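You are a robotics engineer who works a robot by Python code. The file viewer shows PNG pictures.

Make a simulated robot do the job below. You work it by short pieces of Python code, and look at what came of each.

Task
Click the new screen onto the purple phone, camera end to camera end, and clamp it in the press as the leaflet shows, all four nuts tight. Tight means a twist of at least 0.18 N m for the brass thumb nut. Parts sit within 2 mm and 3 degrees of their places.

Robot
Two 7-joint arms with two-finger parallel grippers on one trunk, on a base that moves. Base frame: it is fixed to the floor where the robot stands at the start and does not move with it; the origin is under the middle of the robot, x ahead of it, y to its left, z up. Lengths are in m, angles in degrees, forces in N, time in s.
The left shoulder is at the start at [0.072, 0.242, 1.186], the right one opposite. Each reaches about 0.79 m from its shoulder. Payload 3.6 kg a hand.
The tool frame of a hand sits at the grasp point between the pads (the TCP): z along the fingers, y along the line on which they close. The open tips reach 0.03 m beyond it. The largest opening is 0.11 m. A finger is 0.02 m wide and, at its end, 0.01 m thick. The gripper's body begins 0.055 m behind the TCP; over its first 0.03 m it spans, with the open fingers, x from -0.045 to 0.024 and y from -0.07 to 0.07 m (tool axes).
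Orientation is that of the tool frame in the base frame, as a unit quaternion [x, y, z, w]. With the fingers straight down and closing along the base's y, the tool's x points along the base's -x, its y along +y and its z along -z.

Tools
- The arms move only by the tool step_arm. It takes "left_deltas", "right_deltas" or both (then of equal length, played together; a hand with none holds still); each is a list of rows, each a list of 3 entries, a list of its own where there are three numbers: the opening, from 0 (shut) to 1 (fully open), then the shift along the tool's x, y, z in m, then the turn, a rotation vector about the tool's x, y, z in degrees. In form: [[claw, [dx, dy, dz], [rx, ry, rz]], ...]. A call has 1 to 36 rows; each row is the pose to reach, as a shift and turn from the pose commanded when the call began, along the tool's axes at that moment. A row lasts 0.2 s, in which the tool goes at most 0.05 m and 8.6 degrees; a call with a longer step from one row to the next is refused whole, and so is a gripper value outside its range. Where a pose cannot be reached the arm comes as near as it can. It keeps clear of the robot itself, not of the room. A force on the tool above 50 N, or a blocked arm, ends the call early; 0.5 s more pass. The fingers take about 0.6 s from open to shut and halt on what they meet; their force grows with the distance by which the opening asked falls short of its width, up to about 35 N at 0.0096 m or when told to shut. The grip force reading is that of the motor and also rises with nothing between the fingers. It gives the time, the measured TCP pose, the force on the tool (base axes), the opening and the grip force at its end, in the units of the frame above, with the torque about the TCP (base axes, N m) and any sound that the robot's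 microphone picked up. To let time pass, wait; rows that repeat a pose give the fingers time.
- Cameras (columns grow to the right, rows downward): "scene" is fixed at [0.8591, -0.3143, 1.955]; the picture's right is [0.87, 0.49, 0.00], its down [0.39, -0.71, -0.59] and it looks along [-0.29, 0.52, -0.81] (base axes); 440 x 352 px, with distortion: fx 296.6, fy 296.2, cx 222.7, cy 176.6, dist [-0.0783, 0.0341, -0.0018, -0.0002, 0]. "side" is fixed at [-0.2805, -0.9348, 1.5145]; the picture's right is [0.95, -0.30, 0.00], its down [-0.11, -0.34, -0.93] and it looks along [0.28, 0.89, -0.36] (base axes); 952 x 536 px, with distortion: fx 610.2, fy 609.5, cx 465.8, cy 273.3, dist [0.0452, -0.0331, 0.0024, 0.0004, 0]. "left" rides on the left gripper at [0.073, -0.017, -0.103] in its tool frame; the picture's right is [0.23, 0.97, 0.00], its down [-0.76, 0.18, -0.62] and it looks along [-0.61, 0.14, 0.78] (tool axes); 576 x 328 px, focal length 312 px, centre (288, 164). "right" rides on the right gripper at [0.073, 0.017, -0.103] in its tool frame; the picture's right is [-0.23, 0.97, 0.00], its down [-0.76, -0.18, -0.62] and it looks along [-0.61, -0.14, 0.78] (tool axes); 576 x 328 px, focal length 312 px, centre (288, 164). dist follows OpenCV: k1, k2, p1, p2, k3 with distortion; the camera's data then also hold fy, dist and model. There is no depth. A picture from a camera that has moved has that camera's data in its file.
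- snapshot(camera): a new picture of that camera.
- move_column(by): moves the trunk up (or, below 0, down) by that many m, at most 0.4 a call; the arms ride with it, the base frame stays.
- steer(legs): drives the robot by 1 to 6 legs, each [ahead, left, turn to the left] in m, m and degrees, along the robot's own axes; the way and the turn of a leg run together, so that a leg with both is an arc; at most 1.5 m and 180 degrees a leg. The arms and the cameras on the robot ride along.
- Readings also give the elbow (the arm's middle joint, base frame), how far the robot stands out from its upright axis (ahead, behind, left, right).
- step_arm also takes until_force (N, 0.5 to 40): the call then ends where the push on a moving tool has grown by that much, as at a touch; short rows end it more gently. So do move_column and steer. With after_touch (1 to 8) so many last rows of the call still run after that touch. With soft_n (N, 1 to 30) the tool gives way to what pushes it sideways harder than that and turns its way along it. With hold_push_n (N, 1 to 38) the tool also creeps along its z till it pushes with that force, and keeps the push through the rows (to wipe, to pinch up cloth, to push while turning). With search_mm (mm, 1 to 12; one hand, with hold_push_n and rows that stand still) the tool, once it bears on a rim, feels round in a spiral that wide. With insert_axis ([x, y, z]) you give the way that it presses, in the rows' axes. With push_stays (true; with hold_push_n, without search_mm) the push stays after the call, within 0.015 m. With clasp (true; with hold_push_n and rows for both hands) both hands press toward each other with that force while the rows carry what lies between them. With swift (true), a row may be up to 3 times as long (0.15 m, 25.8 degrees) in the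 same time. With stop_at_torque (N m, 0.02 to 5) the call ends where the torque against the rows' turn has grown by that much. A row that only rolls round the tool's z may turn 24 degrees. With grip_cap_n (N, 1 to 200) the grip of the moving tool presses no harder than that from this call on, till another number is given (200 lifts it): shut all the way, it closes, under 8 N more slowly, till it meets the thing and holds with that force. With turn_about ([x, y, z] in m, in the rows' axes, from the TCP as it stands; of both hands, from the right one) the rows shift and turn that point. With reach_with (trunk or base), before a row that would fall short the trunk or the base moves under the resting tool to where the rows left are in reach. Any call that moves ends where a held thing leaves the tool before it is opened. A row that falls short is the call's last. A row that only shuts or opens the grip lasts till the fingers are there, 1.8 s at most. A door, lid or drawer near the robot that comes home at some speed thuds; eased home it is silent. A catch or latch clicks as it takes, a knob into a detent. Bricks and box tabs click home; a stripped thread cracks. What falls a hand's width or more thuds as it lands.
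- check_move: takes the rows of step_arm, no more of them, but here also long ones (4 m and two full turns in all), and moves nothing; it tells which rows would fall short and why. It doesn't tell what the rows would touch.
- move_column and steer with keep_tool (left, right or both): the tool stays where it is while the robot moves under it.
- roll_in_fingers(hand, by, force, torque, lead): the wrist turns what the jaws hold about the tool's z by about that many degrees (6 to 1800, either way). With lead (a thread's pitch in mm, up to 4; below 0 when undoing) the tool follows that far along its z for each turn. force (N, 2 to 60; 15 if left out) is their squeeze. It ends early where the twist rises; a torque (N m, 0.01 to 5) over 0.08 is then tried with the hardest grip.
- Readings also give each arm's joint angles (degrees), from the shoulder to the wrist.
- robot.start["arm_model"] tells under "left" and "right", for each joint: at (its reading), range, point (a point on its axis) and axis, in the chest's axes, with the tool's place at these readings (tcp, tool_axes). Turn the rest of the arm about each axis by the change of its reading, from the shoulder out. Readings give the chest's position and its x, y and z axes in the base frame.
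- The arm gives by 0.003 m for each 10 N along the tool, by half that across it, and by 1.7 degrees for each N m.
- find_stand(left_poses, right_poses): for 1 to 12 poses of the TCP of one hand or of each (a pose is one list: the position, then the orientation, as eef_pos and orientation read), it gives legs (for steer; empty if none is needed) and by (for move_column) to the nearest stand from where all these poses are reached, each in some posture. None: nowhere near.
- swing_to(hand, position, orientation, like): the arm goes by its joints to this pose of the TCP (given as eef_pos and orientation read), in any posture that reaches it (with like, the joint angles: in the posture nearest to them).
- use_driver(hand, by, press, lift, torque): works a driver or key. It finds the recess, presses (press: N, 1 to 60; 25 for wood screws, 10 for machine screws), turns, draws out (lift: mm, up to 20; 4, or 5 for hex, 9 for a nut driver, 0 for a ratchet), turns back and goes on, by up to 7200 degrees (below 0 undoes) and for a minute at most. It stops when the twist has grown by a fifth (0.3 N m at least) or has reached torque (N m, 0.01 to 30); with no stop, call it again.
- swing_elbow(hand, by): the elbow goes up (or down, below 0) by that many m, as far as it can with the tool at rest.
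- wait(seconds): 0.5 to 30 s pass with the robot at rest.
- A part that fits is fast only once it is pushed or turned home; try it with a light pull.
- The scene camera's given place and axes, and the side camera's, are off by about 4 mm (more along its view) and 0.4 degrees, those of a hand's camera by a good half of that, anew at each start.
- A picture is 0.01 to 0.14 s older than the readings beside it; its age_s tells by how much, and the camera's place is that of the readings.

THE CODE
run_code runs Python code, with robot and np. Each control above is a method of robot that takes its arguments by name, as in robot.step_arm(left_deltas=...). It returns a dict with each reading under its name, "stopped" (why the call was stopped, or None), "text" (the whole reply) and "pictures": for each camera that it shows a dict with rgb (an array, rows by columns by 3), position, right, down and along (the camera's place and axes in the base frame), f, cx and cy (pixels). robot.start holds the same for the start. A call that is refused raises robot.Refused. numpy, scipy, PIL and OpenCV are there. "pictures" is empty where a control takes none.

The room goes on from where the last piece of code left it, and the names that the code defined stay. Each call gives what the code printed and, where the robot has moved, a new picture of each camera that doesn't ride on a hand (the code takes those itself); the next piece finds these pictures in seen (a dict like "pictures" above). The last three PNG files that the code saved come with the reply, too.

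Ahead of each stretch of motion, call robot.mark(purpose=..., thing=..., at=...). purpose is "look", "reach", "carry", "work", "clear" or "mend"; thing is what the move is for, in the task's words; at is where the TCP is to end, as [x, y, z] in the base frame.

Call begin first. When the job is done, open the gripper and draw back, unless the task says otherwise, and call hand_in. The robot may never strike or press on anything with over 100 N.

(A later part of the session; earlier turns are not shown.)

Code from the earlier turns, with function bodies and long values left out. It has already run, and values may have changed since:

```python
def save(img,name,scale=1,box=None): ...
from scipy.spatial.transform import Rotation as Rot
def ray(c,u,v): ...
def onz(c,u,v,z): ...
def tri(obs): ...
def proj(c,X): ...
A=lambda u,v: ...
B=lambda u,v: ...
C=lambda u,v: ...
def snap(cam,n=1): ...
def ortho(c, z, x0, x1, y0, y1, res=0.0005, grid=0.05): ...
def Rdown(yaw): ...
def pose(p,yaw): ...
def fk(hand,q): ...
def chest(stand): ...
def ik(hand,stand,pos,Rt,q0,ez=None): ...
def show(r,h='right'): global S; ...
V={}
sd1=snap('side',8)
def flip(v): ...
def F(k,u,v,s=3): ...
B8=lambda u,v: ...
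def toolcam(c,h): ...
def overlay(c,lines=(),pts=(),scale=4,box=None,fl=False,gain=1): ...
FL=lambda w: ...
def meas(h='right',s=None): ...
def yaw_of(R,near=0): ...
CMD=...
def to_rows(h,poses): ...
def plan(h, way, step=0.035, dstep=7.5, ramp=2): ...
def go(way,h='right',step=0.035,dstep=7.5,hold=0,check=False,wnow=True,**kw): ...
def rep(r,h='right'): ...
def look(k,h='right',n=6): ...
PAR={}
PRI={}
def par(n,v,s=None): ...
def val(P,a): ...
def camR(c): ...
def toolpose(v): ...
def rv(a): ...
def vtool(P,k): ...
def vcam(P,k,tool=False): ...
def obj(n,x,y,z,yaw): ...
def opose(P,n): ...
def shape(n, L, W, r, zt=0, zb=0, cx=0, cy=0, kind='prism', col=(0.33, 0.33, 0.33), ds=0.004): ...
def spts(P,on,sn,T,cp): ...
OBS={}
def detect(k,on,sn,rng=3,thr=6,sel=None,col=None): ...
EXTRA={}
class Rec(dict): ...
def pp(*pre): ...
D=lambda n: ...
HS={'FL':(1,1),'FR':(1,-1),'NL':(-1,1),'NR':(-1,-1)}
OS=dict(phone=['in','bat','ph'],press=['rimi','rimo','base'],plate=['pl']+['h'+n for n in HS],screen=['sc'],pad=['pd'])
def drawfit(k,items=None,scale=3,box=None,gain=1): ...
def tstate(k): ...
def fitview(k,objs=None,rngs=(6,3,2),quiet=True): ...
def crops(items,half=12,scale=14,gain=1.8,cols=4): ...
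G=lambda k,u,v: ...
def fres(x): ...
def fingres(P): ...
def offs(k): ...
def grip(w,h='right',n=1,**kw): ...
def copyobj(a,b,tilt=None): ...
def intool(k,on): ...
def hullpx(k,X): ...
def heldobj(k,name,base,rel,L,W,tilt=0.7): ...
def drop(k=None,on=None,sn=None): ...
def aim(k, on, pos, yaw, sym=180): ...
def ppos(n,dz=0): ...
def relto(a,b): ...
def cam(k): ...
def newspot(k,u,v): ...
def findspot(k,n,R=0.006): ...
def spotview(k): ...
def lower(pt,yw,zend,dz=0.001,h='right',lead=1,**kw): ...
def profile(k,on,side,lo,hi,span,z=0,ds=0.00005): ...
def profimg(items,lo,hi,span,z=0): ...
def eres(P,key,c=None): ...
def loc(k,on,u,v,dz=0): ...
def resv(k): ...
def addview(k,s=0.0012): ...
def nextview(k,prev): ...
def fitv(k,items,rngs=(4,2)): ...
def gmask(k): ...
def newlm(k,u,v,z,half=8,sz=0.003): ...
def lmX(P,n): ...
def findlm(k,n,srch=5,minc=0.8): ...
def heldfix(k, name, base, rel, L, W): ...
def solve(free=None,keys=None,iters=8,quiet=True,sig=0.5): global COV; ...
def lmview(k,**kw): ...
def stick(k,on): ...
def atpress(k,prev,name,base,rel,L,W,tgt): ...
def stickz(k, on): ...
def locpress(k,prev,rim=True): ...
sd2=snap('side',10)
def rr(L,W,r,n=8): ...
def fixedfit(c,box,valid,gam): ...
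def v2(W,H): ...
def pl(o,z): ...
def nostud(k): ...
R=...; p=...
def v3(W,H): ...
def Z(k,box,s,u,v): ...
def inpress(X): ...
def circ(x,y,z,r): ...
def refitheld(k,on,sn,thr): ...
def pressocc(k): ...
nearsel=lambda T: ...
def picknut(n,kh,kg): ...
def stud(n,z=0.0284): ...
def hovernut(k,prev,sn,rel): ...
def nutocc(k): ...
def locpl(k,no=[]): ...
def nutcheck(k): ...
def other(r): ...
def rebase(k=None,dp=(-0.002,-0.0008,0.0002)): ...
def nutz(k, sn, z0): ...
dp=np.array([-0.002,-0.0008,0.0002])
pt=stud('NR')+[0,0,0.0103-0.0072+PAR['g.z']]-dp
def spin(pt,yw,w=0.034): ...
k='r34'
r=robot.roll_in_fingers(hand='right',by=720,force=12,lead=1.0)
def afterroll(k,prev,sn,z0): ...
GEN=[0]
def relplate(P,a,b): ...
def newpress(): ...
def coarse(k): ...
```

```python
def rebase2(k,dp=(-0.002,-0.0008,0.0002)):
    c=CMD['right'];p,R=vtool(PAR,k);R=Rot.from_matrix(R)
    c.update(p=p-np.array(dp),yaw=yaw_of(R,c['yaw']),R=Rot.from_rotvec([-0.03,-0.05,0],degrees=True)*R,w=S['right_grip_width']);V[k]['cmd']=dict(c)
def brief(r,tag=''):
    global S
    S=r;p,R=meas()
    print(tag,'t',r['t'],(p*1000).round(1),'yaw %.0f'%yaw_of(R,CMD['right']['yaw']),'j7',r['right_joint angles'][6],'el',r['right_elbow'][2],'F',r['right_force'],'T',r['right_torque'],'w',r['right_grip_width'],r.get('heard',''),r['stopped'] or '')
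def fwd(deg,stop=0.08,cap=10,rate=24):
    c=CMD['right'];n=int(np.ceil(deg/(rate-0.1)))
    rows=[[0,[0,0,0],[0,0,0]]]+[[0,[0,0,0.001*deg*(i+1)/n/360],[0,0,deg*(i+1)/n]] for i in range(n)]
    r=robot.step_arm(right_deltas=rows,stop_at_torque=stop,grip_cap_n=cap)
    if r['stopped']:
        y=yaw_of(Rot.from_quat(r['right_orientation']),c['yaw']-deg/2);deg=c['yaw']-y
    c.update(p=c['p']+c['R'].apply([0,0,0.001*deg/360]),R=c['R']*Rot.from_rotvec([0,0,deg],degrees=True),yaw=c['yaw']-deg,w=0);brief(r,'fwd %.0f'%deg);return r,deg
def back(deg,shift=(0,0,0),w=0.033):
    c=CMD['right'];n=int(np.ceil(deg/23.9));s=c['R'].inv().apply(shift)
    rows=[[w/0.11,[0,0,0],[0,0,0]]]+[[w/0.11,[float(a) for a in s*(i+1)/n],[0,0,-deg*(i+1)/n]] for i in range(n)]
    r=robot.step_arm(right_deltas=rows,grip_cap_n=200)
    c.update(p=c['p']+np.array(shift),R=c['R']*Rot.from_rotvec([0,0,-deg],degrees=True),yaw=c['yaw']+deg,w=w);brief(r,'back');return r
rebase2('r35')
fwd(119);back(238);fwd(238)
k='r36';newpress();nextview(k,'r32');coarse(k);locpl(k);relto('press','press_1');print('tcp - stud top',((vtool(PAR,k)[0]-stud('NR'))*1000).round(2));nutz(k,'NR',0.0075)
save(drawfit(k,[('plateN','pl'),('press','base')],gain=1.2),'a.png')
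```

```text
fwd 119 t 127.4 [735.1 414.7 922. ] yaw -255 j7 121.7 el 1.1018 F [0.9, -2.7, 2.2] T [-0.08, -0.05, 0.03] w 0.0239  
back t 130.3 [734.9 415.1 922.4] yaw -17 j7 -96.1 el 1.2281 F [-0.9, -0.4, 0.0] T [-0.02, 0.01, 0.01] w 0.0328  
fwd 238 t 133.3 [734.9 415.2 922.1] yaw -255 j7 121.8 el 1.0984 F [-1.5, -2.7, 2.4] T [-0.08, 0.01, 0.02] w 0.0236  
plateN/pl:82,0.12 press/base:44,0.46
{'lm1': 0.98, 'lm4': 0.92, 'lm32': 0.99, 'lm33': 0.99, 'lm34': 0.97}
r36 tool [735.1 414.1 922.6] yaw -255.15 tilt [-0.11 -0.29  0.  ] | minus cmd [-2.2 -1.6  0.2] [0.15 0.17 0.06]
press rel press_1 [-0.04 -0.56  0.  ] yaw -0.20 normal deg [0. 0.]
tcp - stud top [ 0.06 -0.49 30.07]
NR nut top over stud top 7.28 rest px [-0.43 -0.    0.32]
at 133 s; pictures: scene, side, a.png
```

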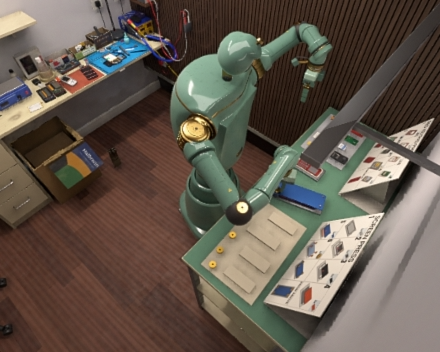

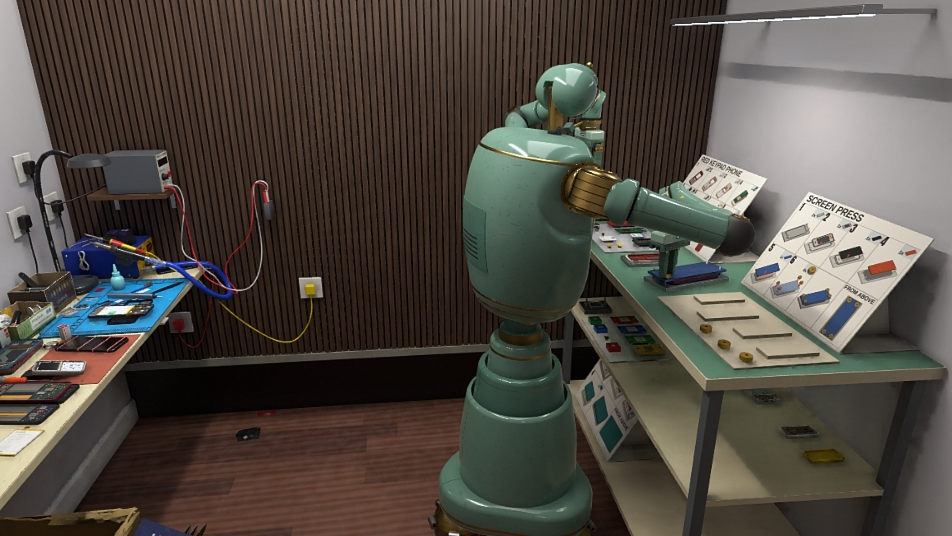

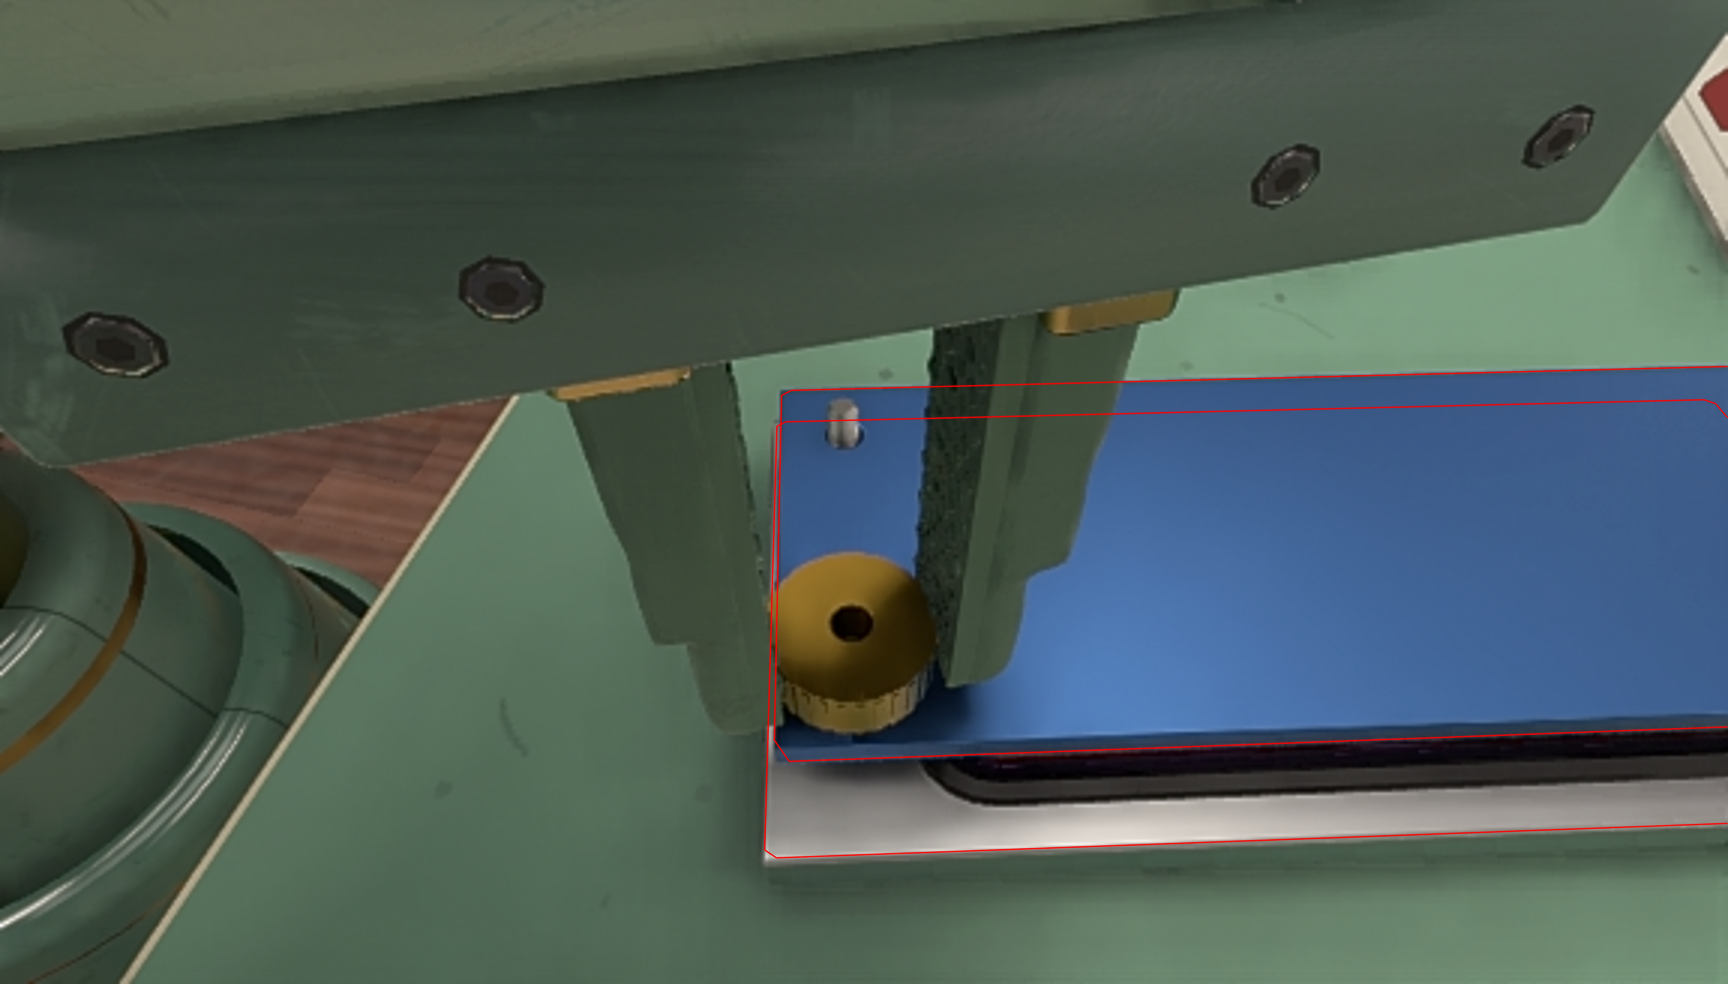

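```python
TURN={'NR':133+720+357}
def strokes(sn,n,deg=238,stop=0.08,first=(0,0,0)):
    for i in range(n):
        back(deg,first if i==0 else (0,0,0));r,d=fwd(deg,stop);TURN[sn]+=d
        if r['stopped'] or r.get('heard') or np.linalg.norm(r['right_force'])>9: break
    print(sn,'turns',round(TURN[sn]/360,2));return r
def status(k,prev,sn,z0):
    newpress();nextview(k,prev);coarse(k);locpl(k);relto('press','press_0');relto('plateN','press');print('tcp - stud top',((vtool(PAR,k)[0]-stud(sn))*1000).round(2));z=nutz(k,sn,z0)
    save(drawfit(k,[('plateN','pl'),('press','base')],gain=1.2),'a.png');save(overlay(cam(k),scale=9,box=(220,40,370,160),fl=True,gain=1.5),'b.png');return z
strokes('NR',6,first=(0,-0.0002,0.0003))
status('r37','r36','NR',0.0034)
sd4=snap('side',8);save(sd4['rgb'],'c.png',12,(640,250,740,295))
```

```text
back t 136.2 [734.2 415.8 921.8] yaw -17 j7 -96.0 el 1.2298 F [0.0, -0.9, 0.4] T [-0.01, -0.01, -0.01] w 0.0328  
fwd 238 t 139.5 [734.6 413.6 922.2] yaw -255 j7 121.8 el 1.0998 F [-0.4, -1.8, 1.2] T [-0.08, -0.03, 0.06] w 0.0238  
back t 142.4 [733.8 414.8 920.9] yaw -17 j7 -96.0 el 1.2297 F [-0.1, -1.1, -0.3] T [0.01, 0.0, -0.03] w 0.0327  
fwd 238 t 146.5 [733.8 414.4 920.8] yaw -255 j7 122.9 el 1.1027 F [-0.3, -2.5, 1.6] T [-0.05, 0.02, 0.02] w 0.0236 pop 
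NR turns 4.68
plateN/pl:72,0.26 press/base:37,0.20
{'lm1': 0.97, 'lm4': 0.92, 'lm32': 0.99, 'lm33': 0.99, 'lm34': 0.93}
r37 tool [735.1 414.3 921.8] yaw -255.32 tilt [-0.41 -0.4   0.  ] | minus cmd [-2.3 -1.2  0.5] [-0.14  0.06 -0.1 ]
press rel press_0 [ 0.16 -1.53 -0.  ] yaw 1.32 normal deg [0. 0.]
plateN rel press [ 0.23  1.8  20.1 ] yaw 0.41 normal deg [0. 0.]
tcp - stud top [-0.07 -0.01 29.33]
NR nut top over stud top 6.54 rest px [-0.45 -0.35  0.39]
at 146 s; pictures: scene, side, a.png, b.png, c.png
```

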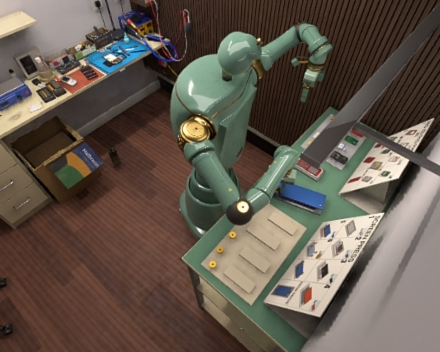

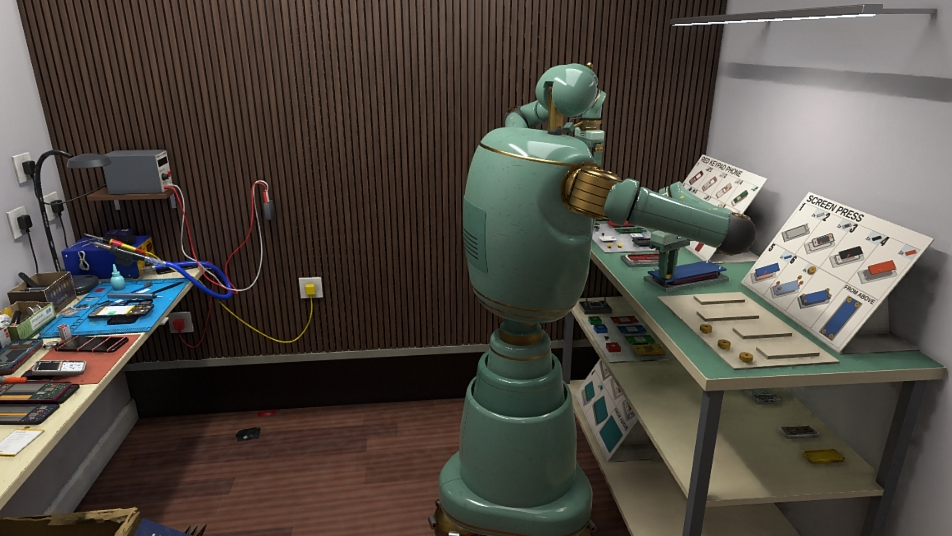

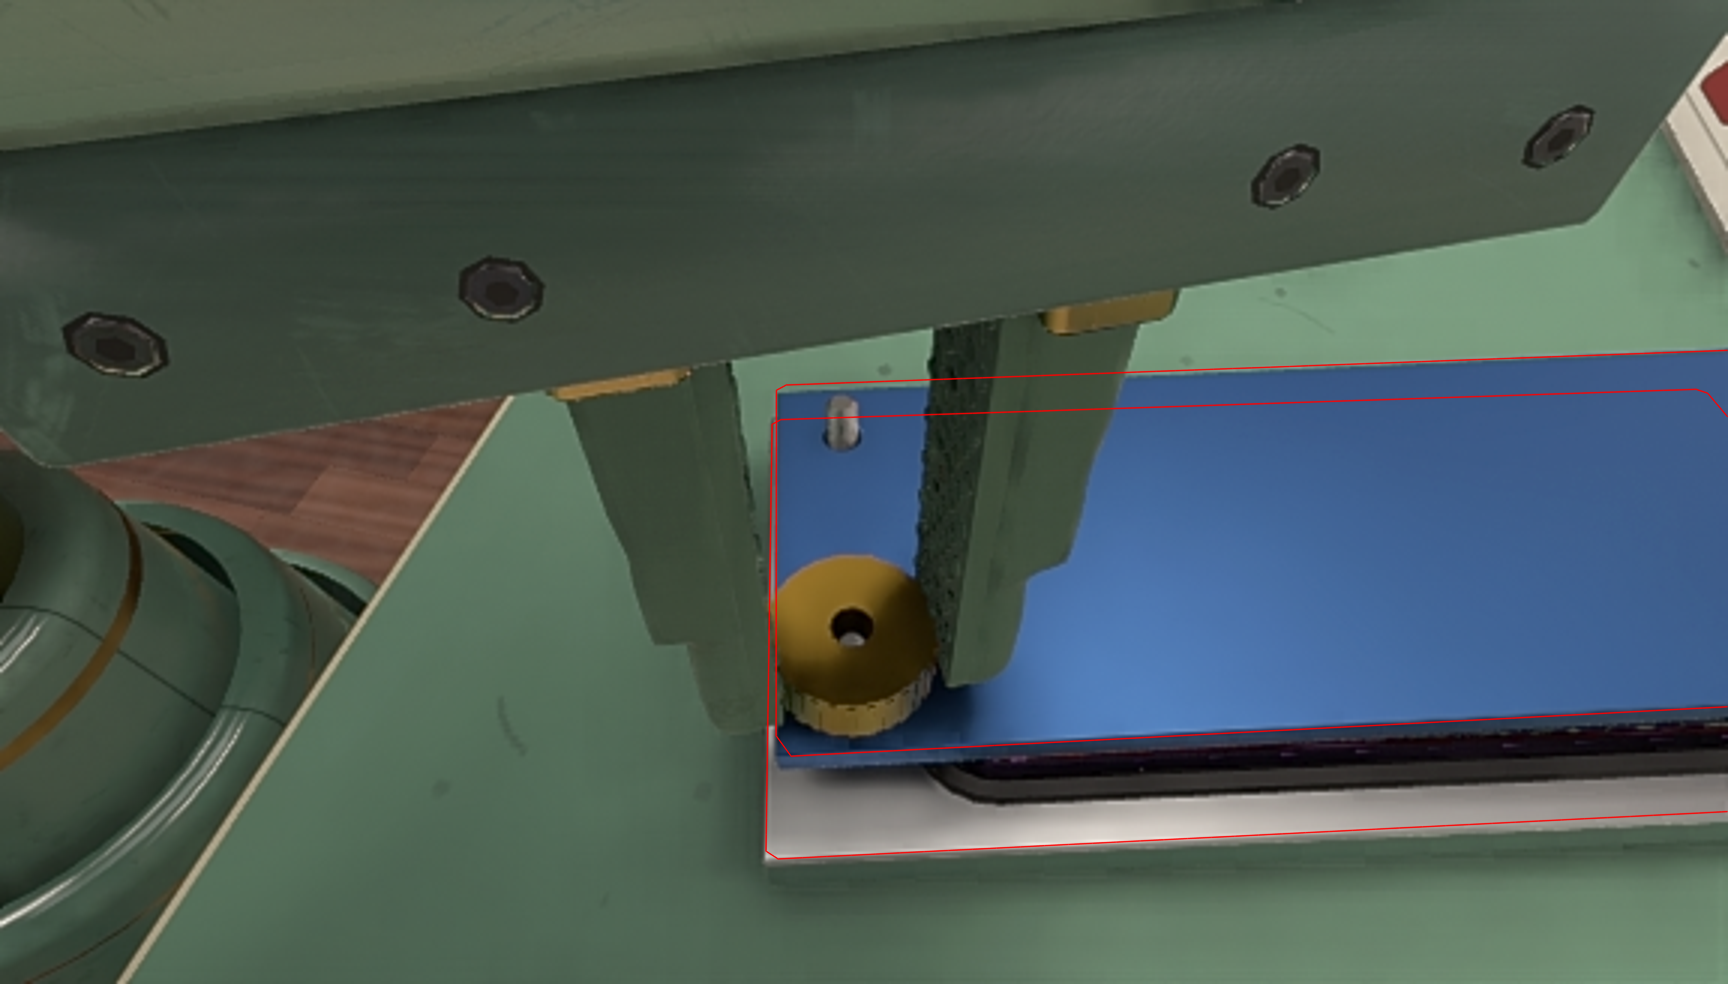

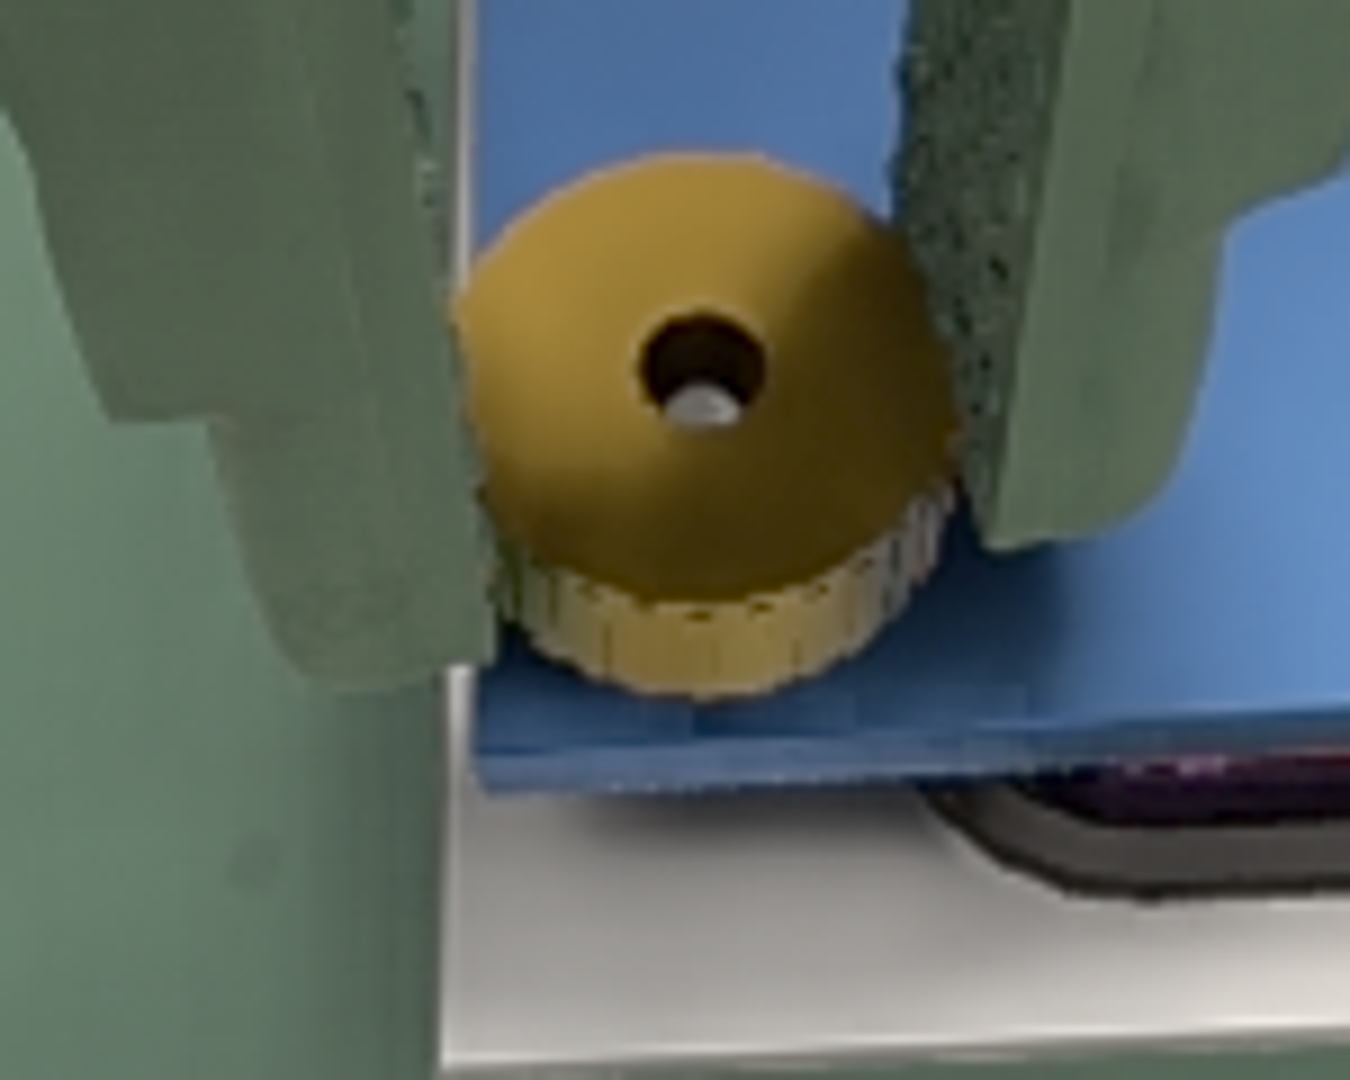

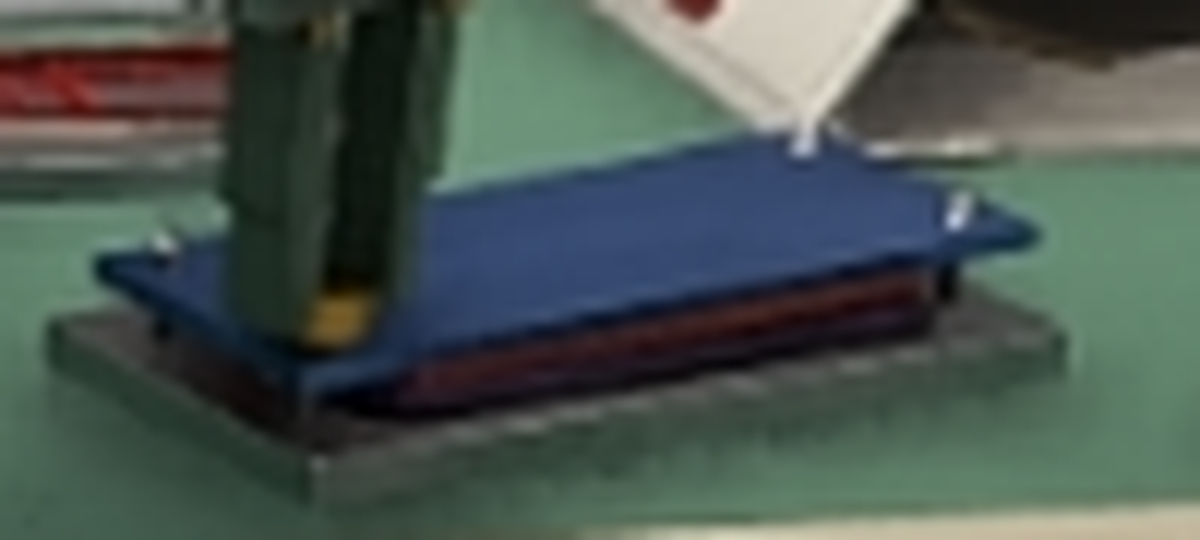

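```python
a=overlay(cam('r36'),scale=5,box=(0,30,330,110),fl=True,gain=2.0);b=overlay(cam('r37'),scale=5,box=(0,30,330,110),fl=True,gain=2.0)
save(np.vstack([a,b]),'a.png')
save(np.vstack([overlay(x,scale=14,box=(640,252,740,295),gain=1.8) for x in(sd2,sd4)]),'b.png')
drop('r37','plateN');solve()
copyobj('plateN','plateT',3)
EXTRA['T']=lambda P:(relplate(P,'plateT','press')-np.array([.0002,.0004,.021,0.05]))/np.array([.0004,.0004,.01,.2])
for rng in(6,3,2):
    V['r37']['occ']=nostud('r37')+nutocc('r37');detect('r37','plateT','pl',rng,thr=12);solve()
resv('r37');relto('plateT','press');p,R=opose(PAR,'plateT')
for n,(a_,b_) in HS.items(): print(n,inpress(p+R@[a_*.095,b_*.026,0]))
del EXTRA['T'];drop('r37','plateT')
save(overlay(cam('r19'),scale=14,box=(0,215,70,265),fl=True,gain=1.6),'c.png')
```

```text
Traceback (most recent call last):
  File "code69", line 6, in <module>
    copyobj('plateN','plateT',3)
    ~~~~~~~^^^^^^^^^^^^^^^^^^^^^
  File "code18", line 6, in copyobj
    obj(b,*[PAR[a+'.'+c] for c in 'xyza']);OS[b]=OS[a]
                                                 ~~^^^
KeyError: 'plateN'
at 146 s; pictures: a.png, b.png
```

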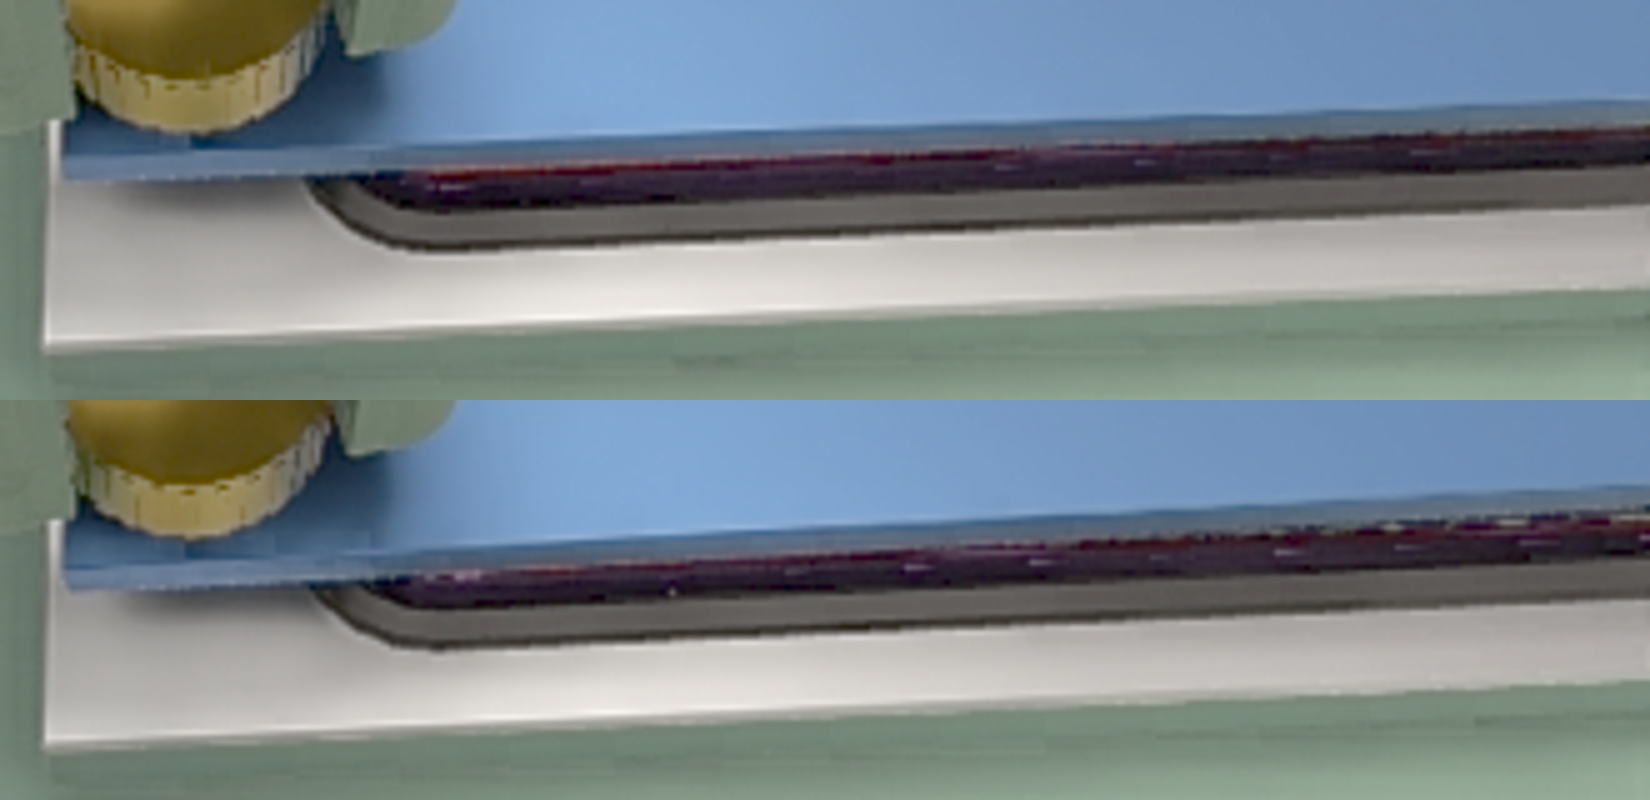

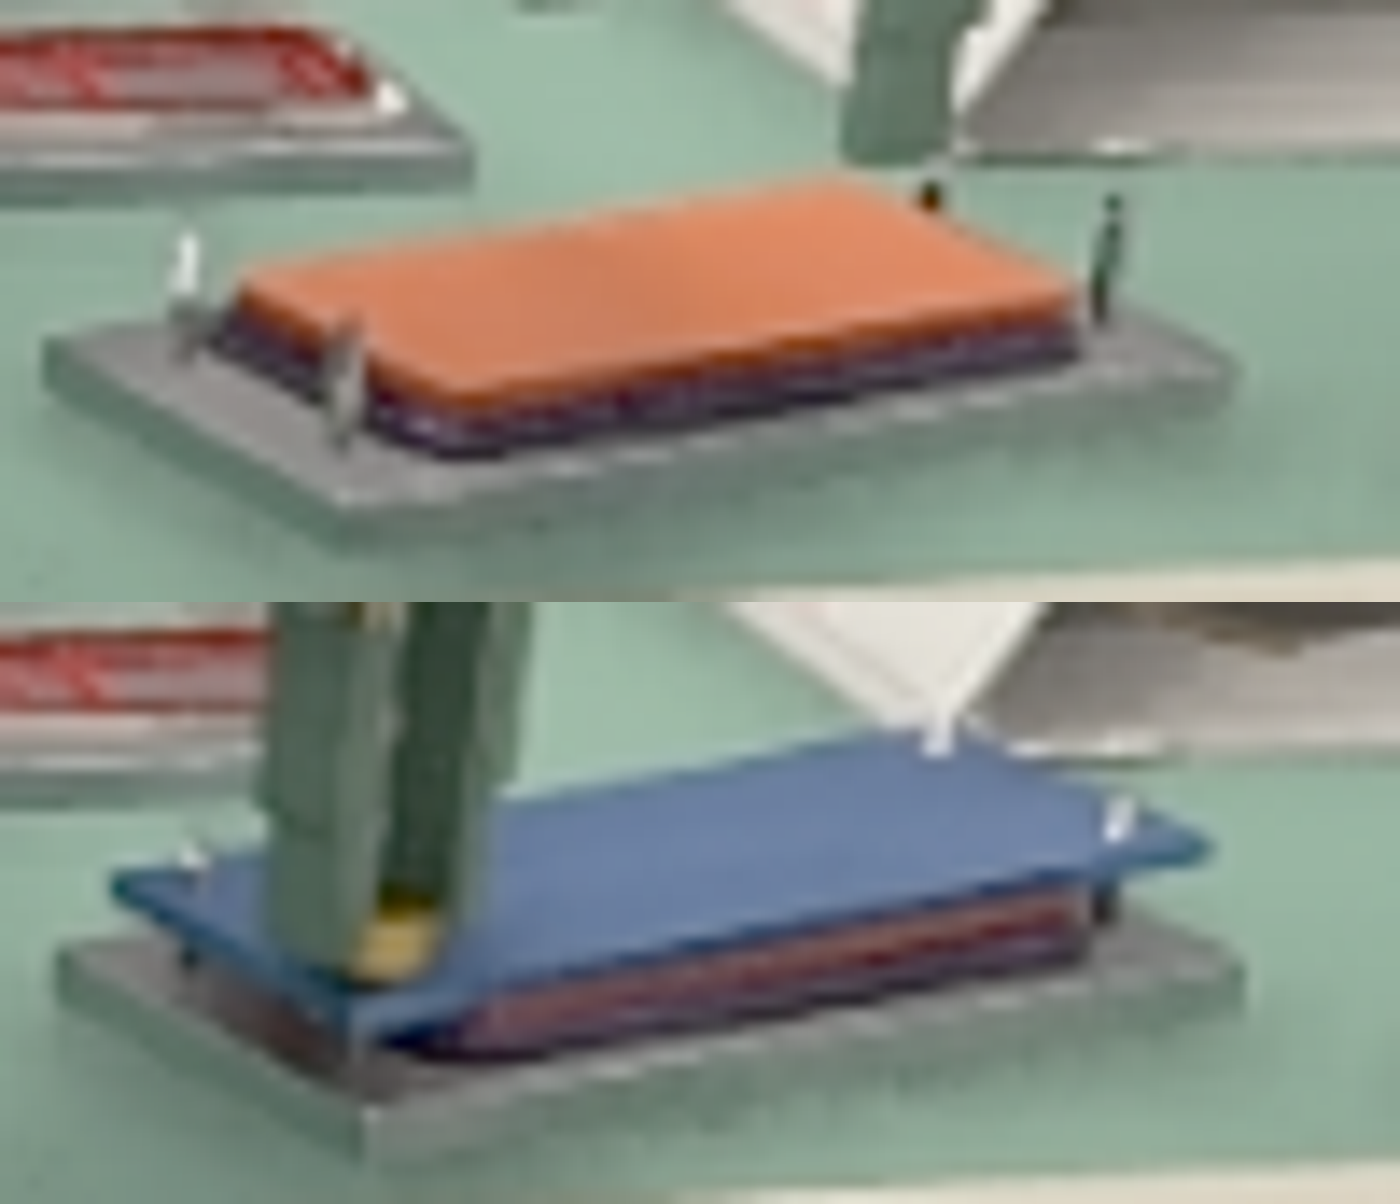

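```python
OS['plateN']=OS['plate']
def tiltfit(k,pr='press'):
    n='plateT';obj(n,*ppos(pr,0.0205),PAR[pr+'.a']);par(n+'.tx',0,1.5);par(n+'.ty',0,3)
    EXTRA['T']=lambda P:(relplate(P,n,pr)-np.array([.0002,.0004,.021,0.05]))/np.array([.0003,.0003,.01,.15])
    saved={q:OBS.pop(q) for q in list(OBS) if q[0]==k and q[1].startswith('plateN')}
    for rng in(6,3,2):
        V[k]['occ']=nostud(k)+nutocc(k);detect(k,n,'pl',rng,thr=12);solve()
    resv(k);relto(n,pr);p,R=opose(PAR,n);p0,R0=opose(PAR,pr)
    print({m:round(float((R0.T@(p+R@[a_*.095,b_*.026,0]-p0))[2]*1000),2) for m,(a_,b_) in HS.items()})
    del EXTRA['T'];drop(k,n);return saved
sv=tiltfit('r37');sv=tiltfit('r36','press_2');sv=tiltfit('r35','press_1');OBS.update(sv);solve()
save(np.hstack([overlay(cam('r19'),scale=12,box=(0,215,60,265),fl=True,gain=1.6),overlay(cam('r24'),scale=12,box=(505,112,565,162),fl=True,gain=1.6)]),'a.png')
save(overlay(sd1,scale=16,box=(695,318,765,370),gain=1.3),'b.png')
save(overlay(cam('r1'),scale=16,box=(160,150,220,200),fl=True,gain=1.1),'c.png')
```

```text
press/base:37,0.09 plateT/pl:76,0.09
plateT rel press [ 0.2   0.58 23.04] yaw 0.10 normal deg [-1.21  3.46]
{'FL': 23.48, 'FR': 26.62, 'NL': 19.47, 'NR': 22.61}
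press_2/base:44,0.36 plateT/pl:81,0.09
plateT rel press_2 [ 0.08  0.42 20.83] yaw 0.16 normal deg [-0.32  0.22]
{'FL': 21.26, 'FR': 21.46, 'NL': 20.2, 'NR': 20.41}
mat/mat:7,0.04 press_1/base:18,0.06 plateT/pl:30,0.04
plateT rel press_1 [ 0.15  0.34 19.94] yaw 0.08 normal deg [ 0.03 -0.01]
{'FL': 19.89, 'FR': 19.88, 'NL': 19.99, 'NR': 19.98}
at 146 s; pictures: a.png, b.png, c.png
```

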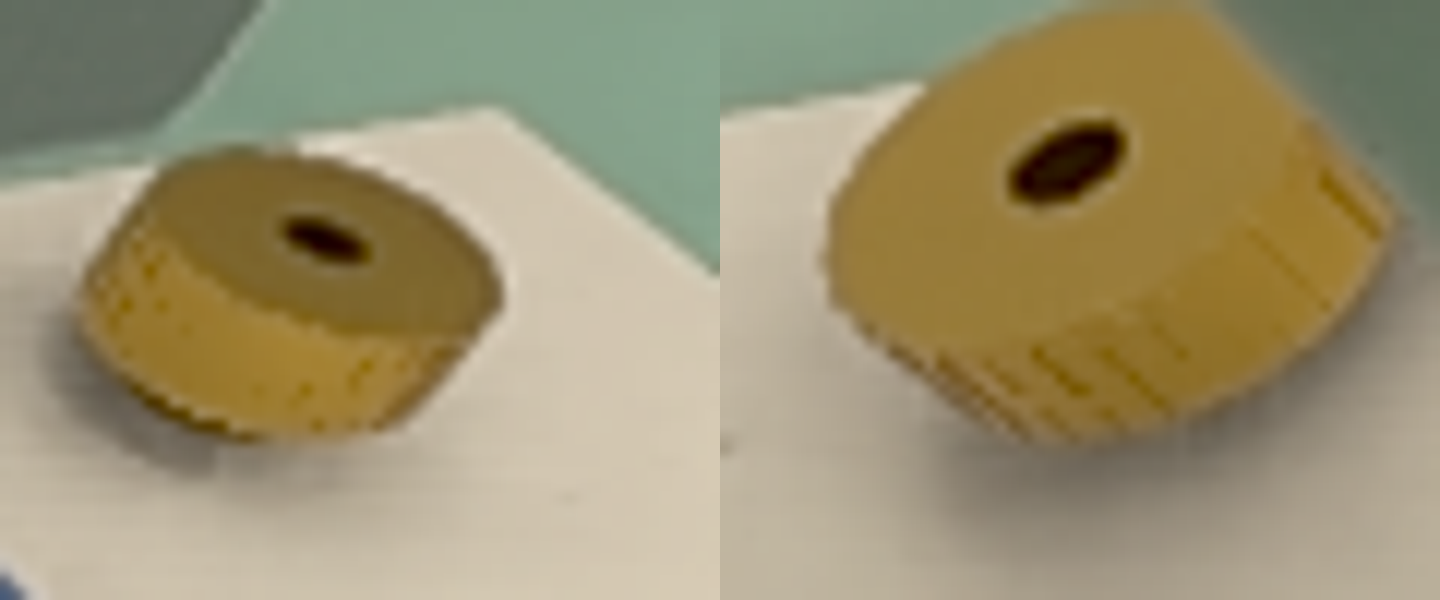

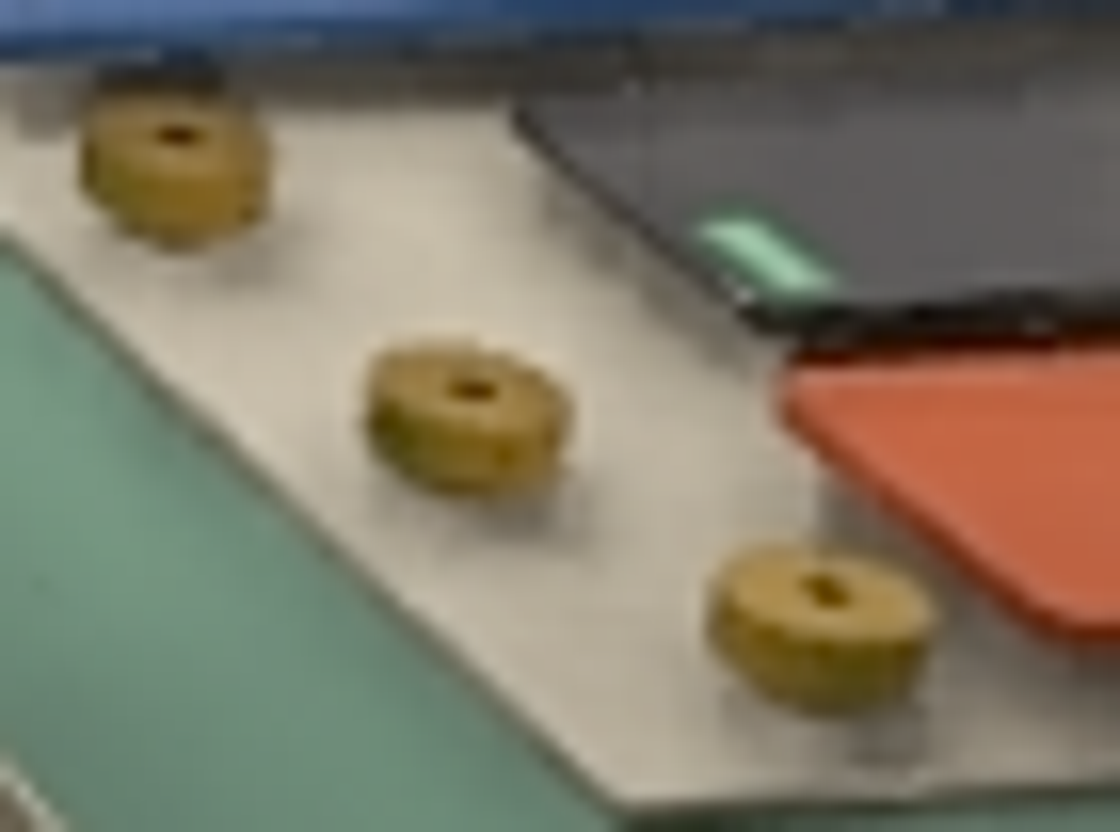

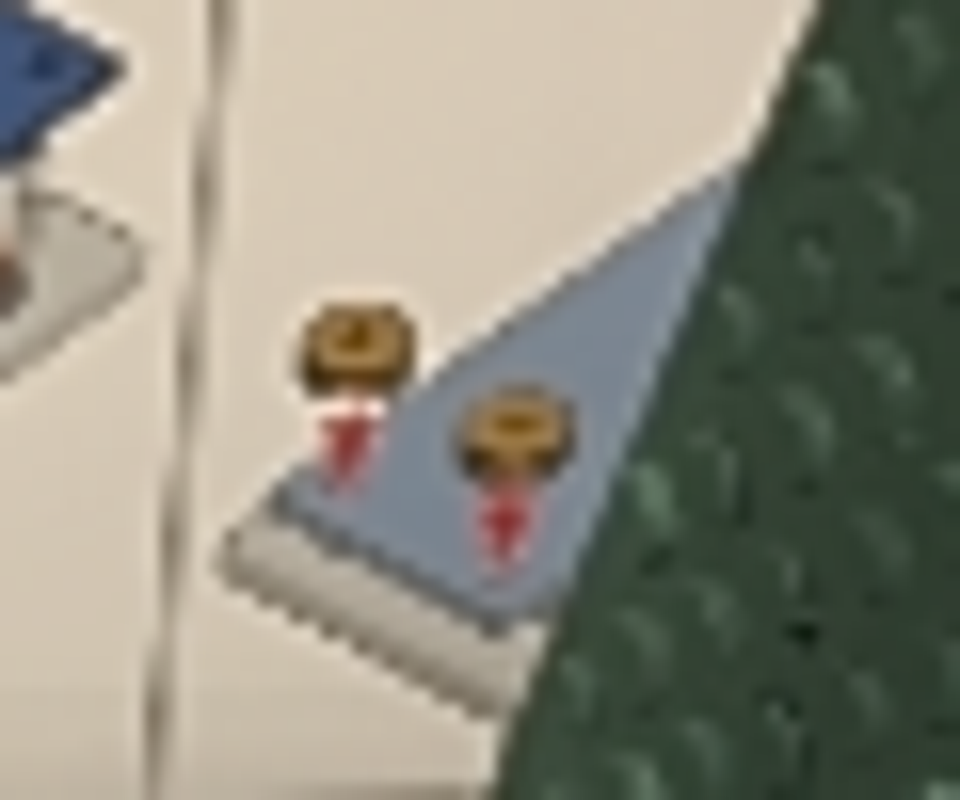

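```python
sd5=snap('side',12);sc5=snap('scene',12)
def shifted(c,o): d=dict(c);d['cx']+=o[0];d['cy']+=o[1];return d
Ls=[pl(rr(.2205,.0985,0),0),pl(rr(.2155,.078,0)+[.0002,.0004],.0203),pl(rr(.2155,.078,0)+[.0002,.0004],.0143)]
a=overlay(shifted(sd5,(0.88,-3.87)),Ls+[circ(a*.095,b*.026,.0284,.003) for a,b in HS.values()],scale=16,box=(640,252,735,295),gain=1.8);b=overlay(sd5,scale=16,box=(640,252,735,295),gain=1.8)
save(np.vstack([a,b]),'a.png')
a=overlay(cam('r37'),Ls+[circ(-.095,.026,z,.003) for z in(.0203,.0284)],scale=5,box=(0,35,330,220),fl=True,gain=1.8)
b=overlay(cam('r36'),[],scale=5,box=(0,35,330,220),fl=True,gain=1.8)
save(a,'b.png')
save(overlay(shifted(sc5,(-2.96,-1.85)),[],scale=16,box=(262,165,335,222),gain=1.4),'c.png')
```

```text
at 146 s; pictures: a.png, b.png, c.png
```

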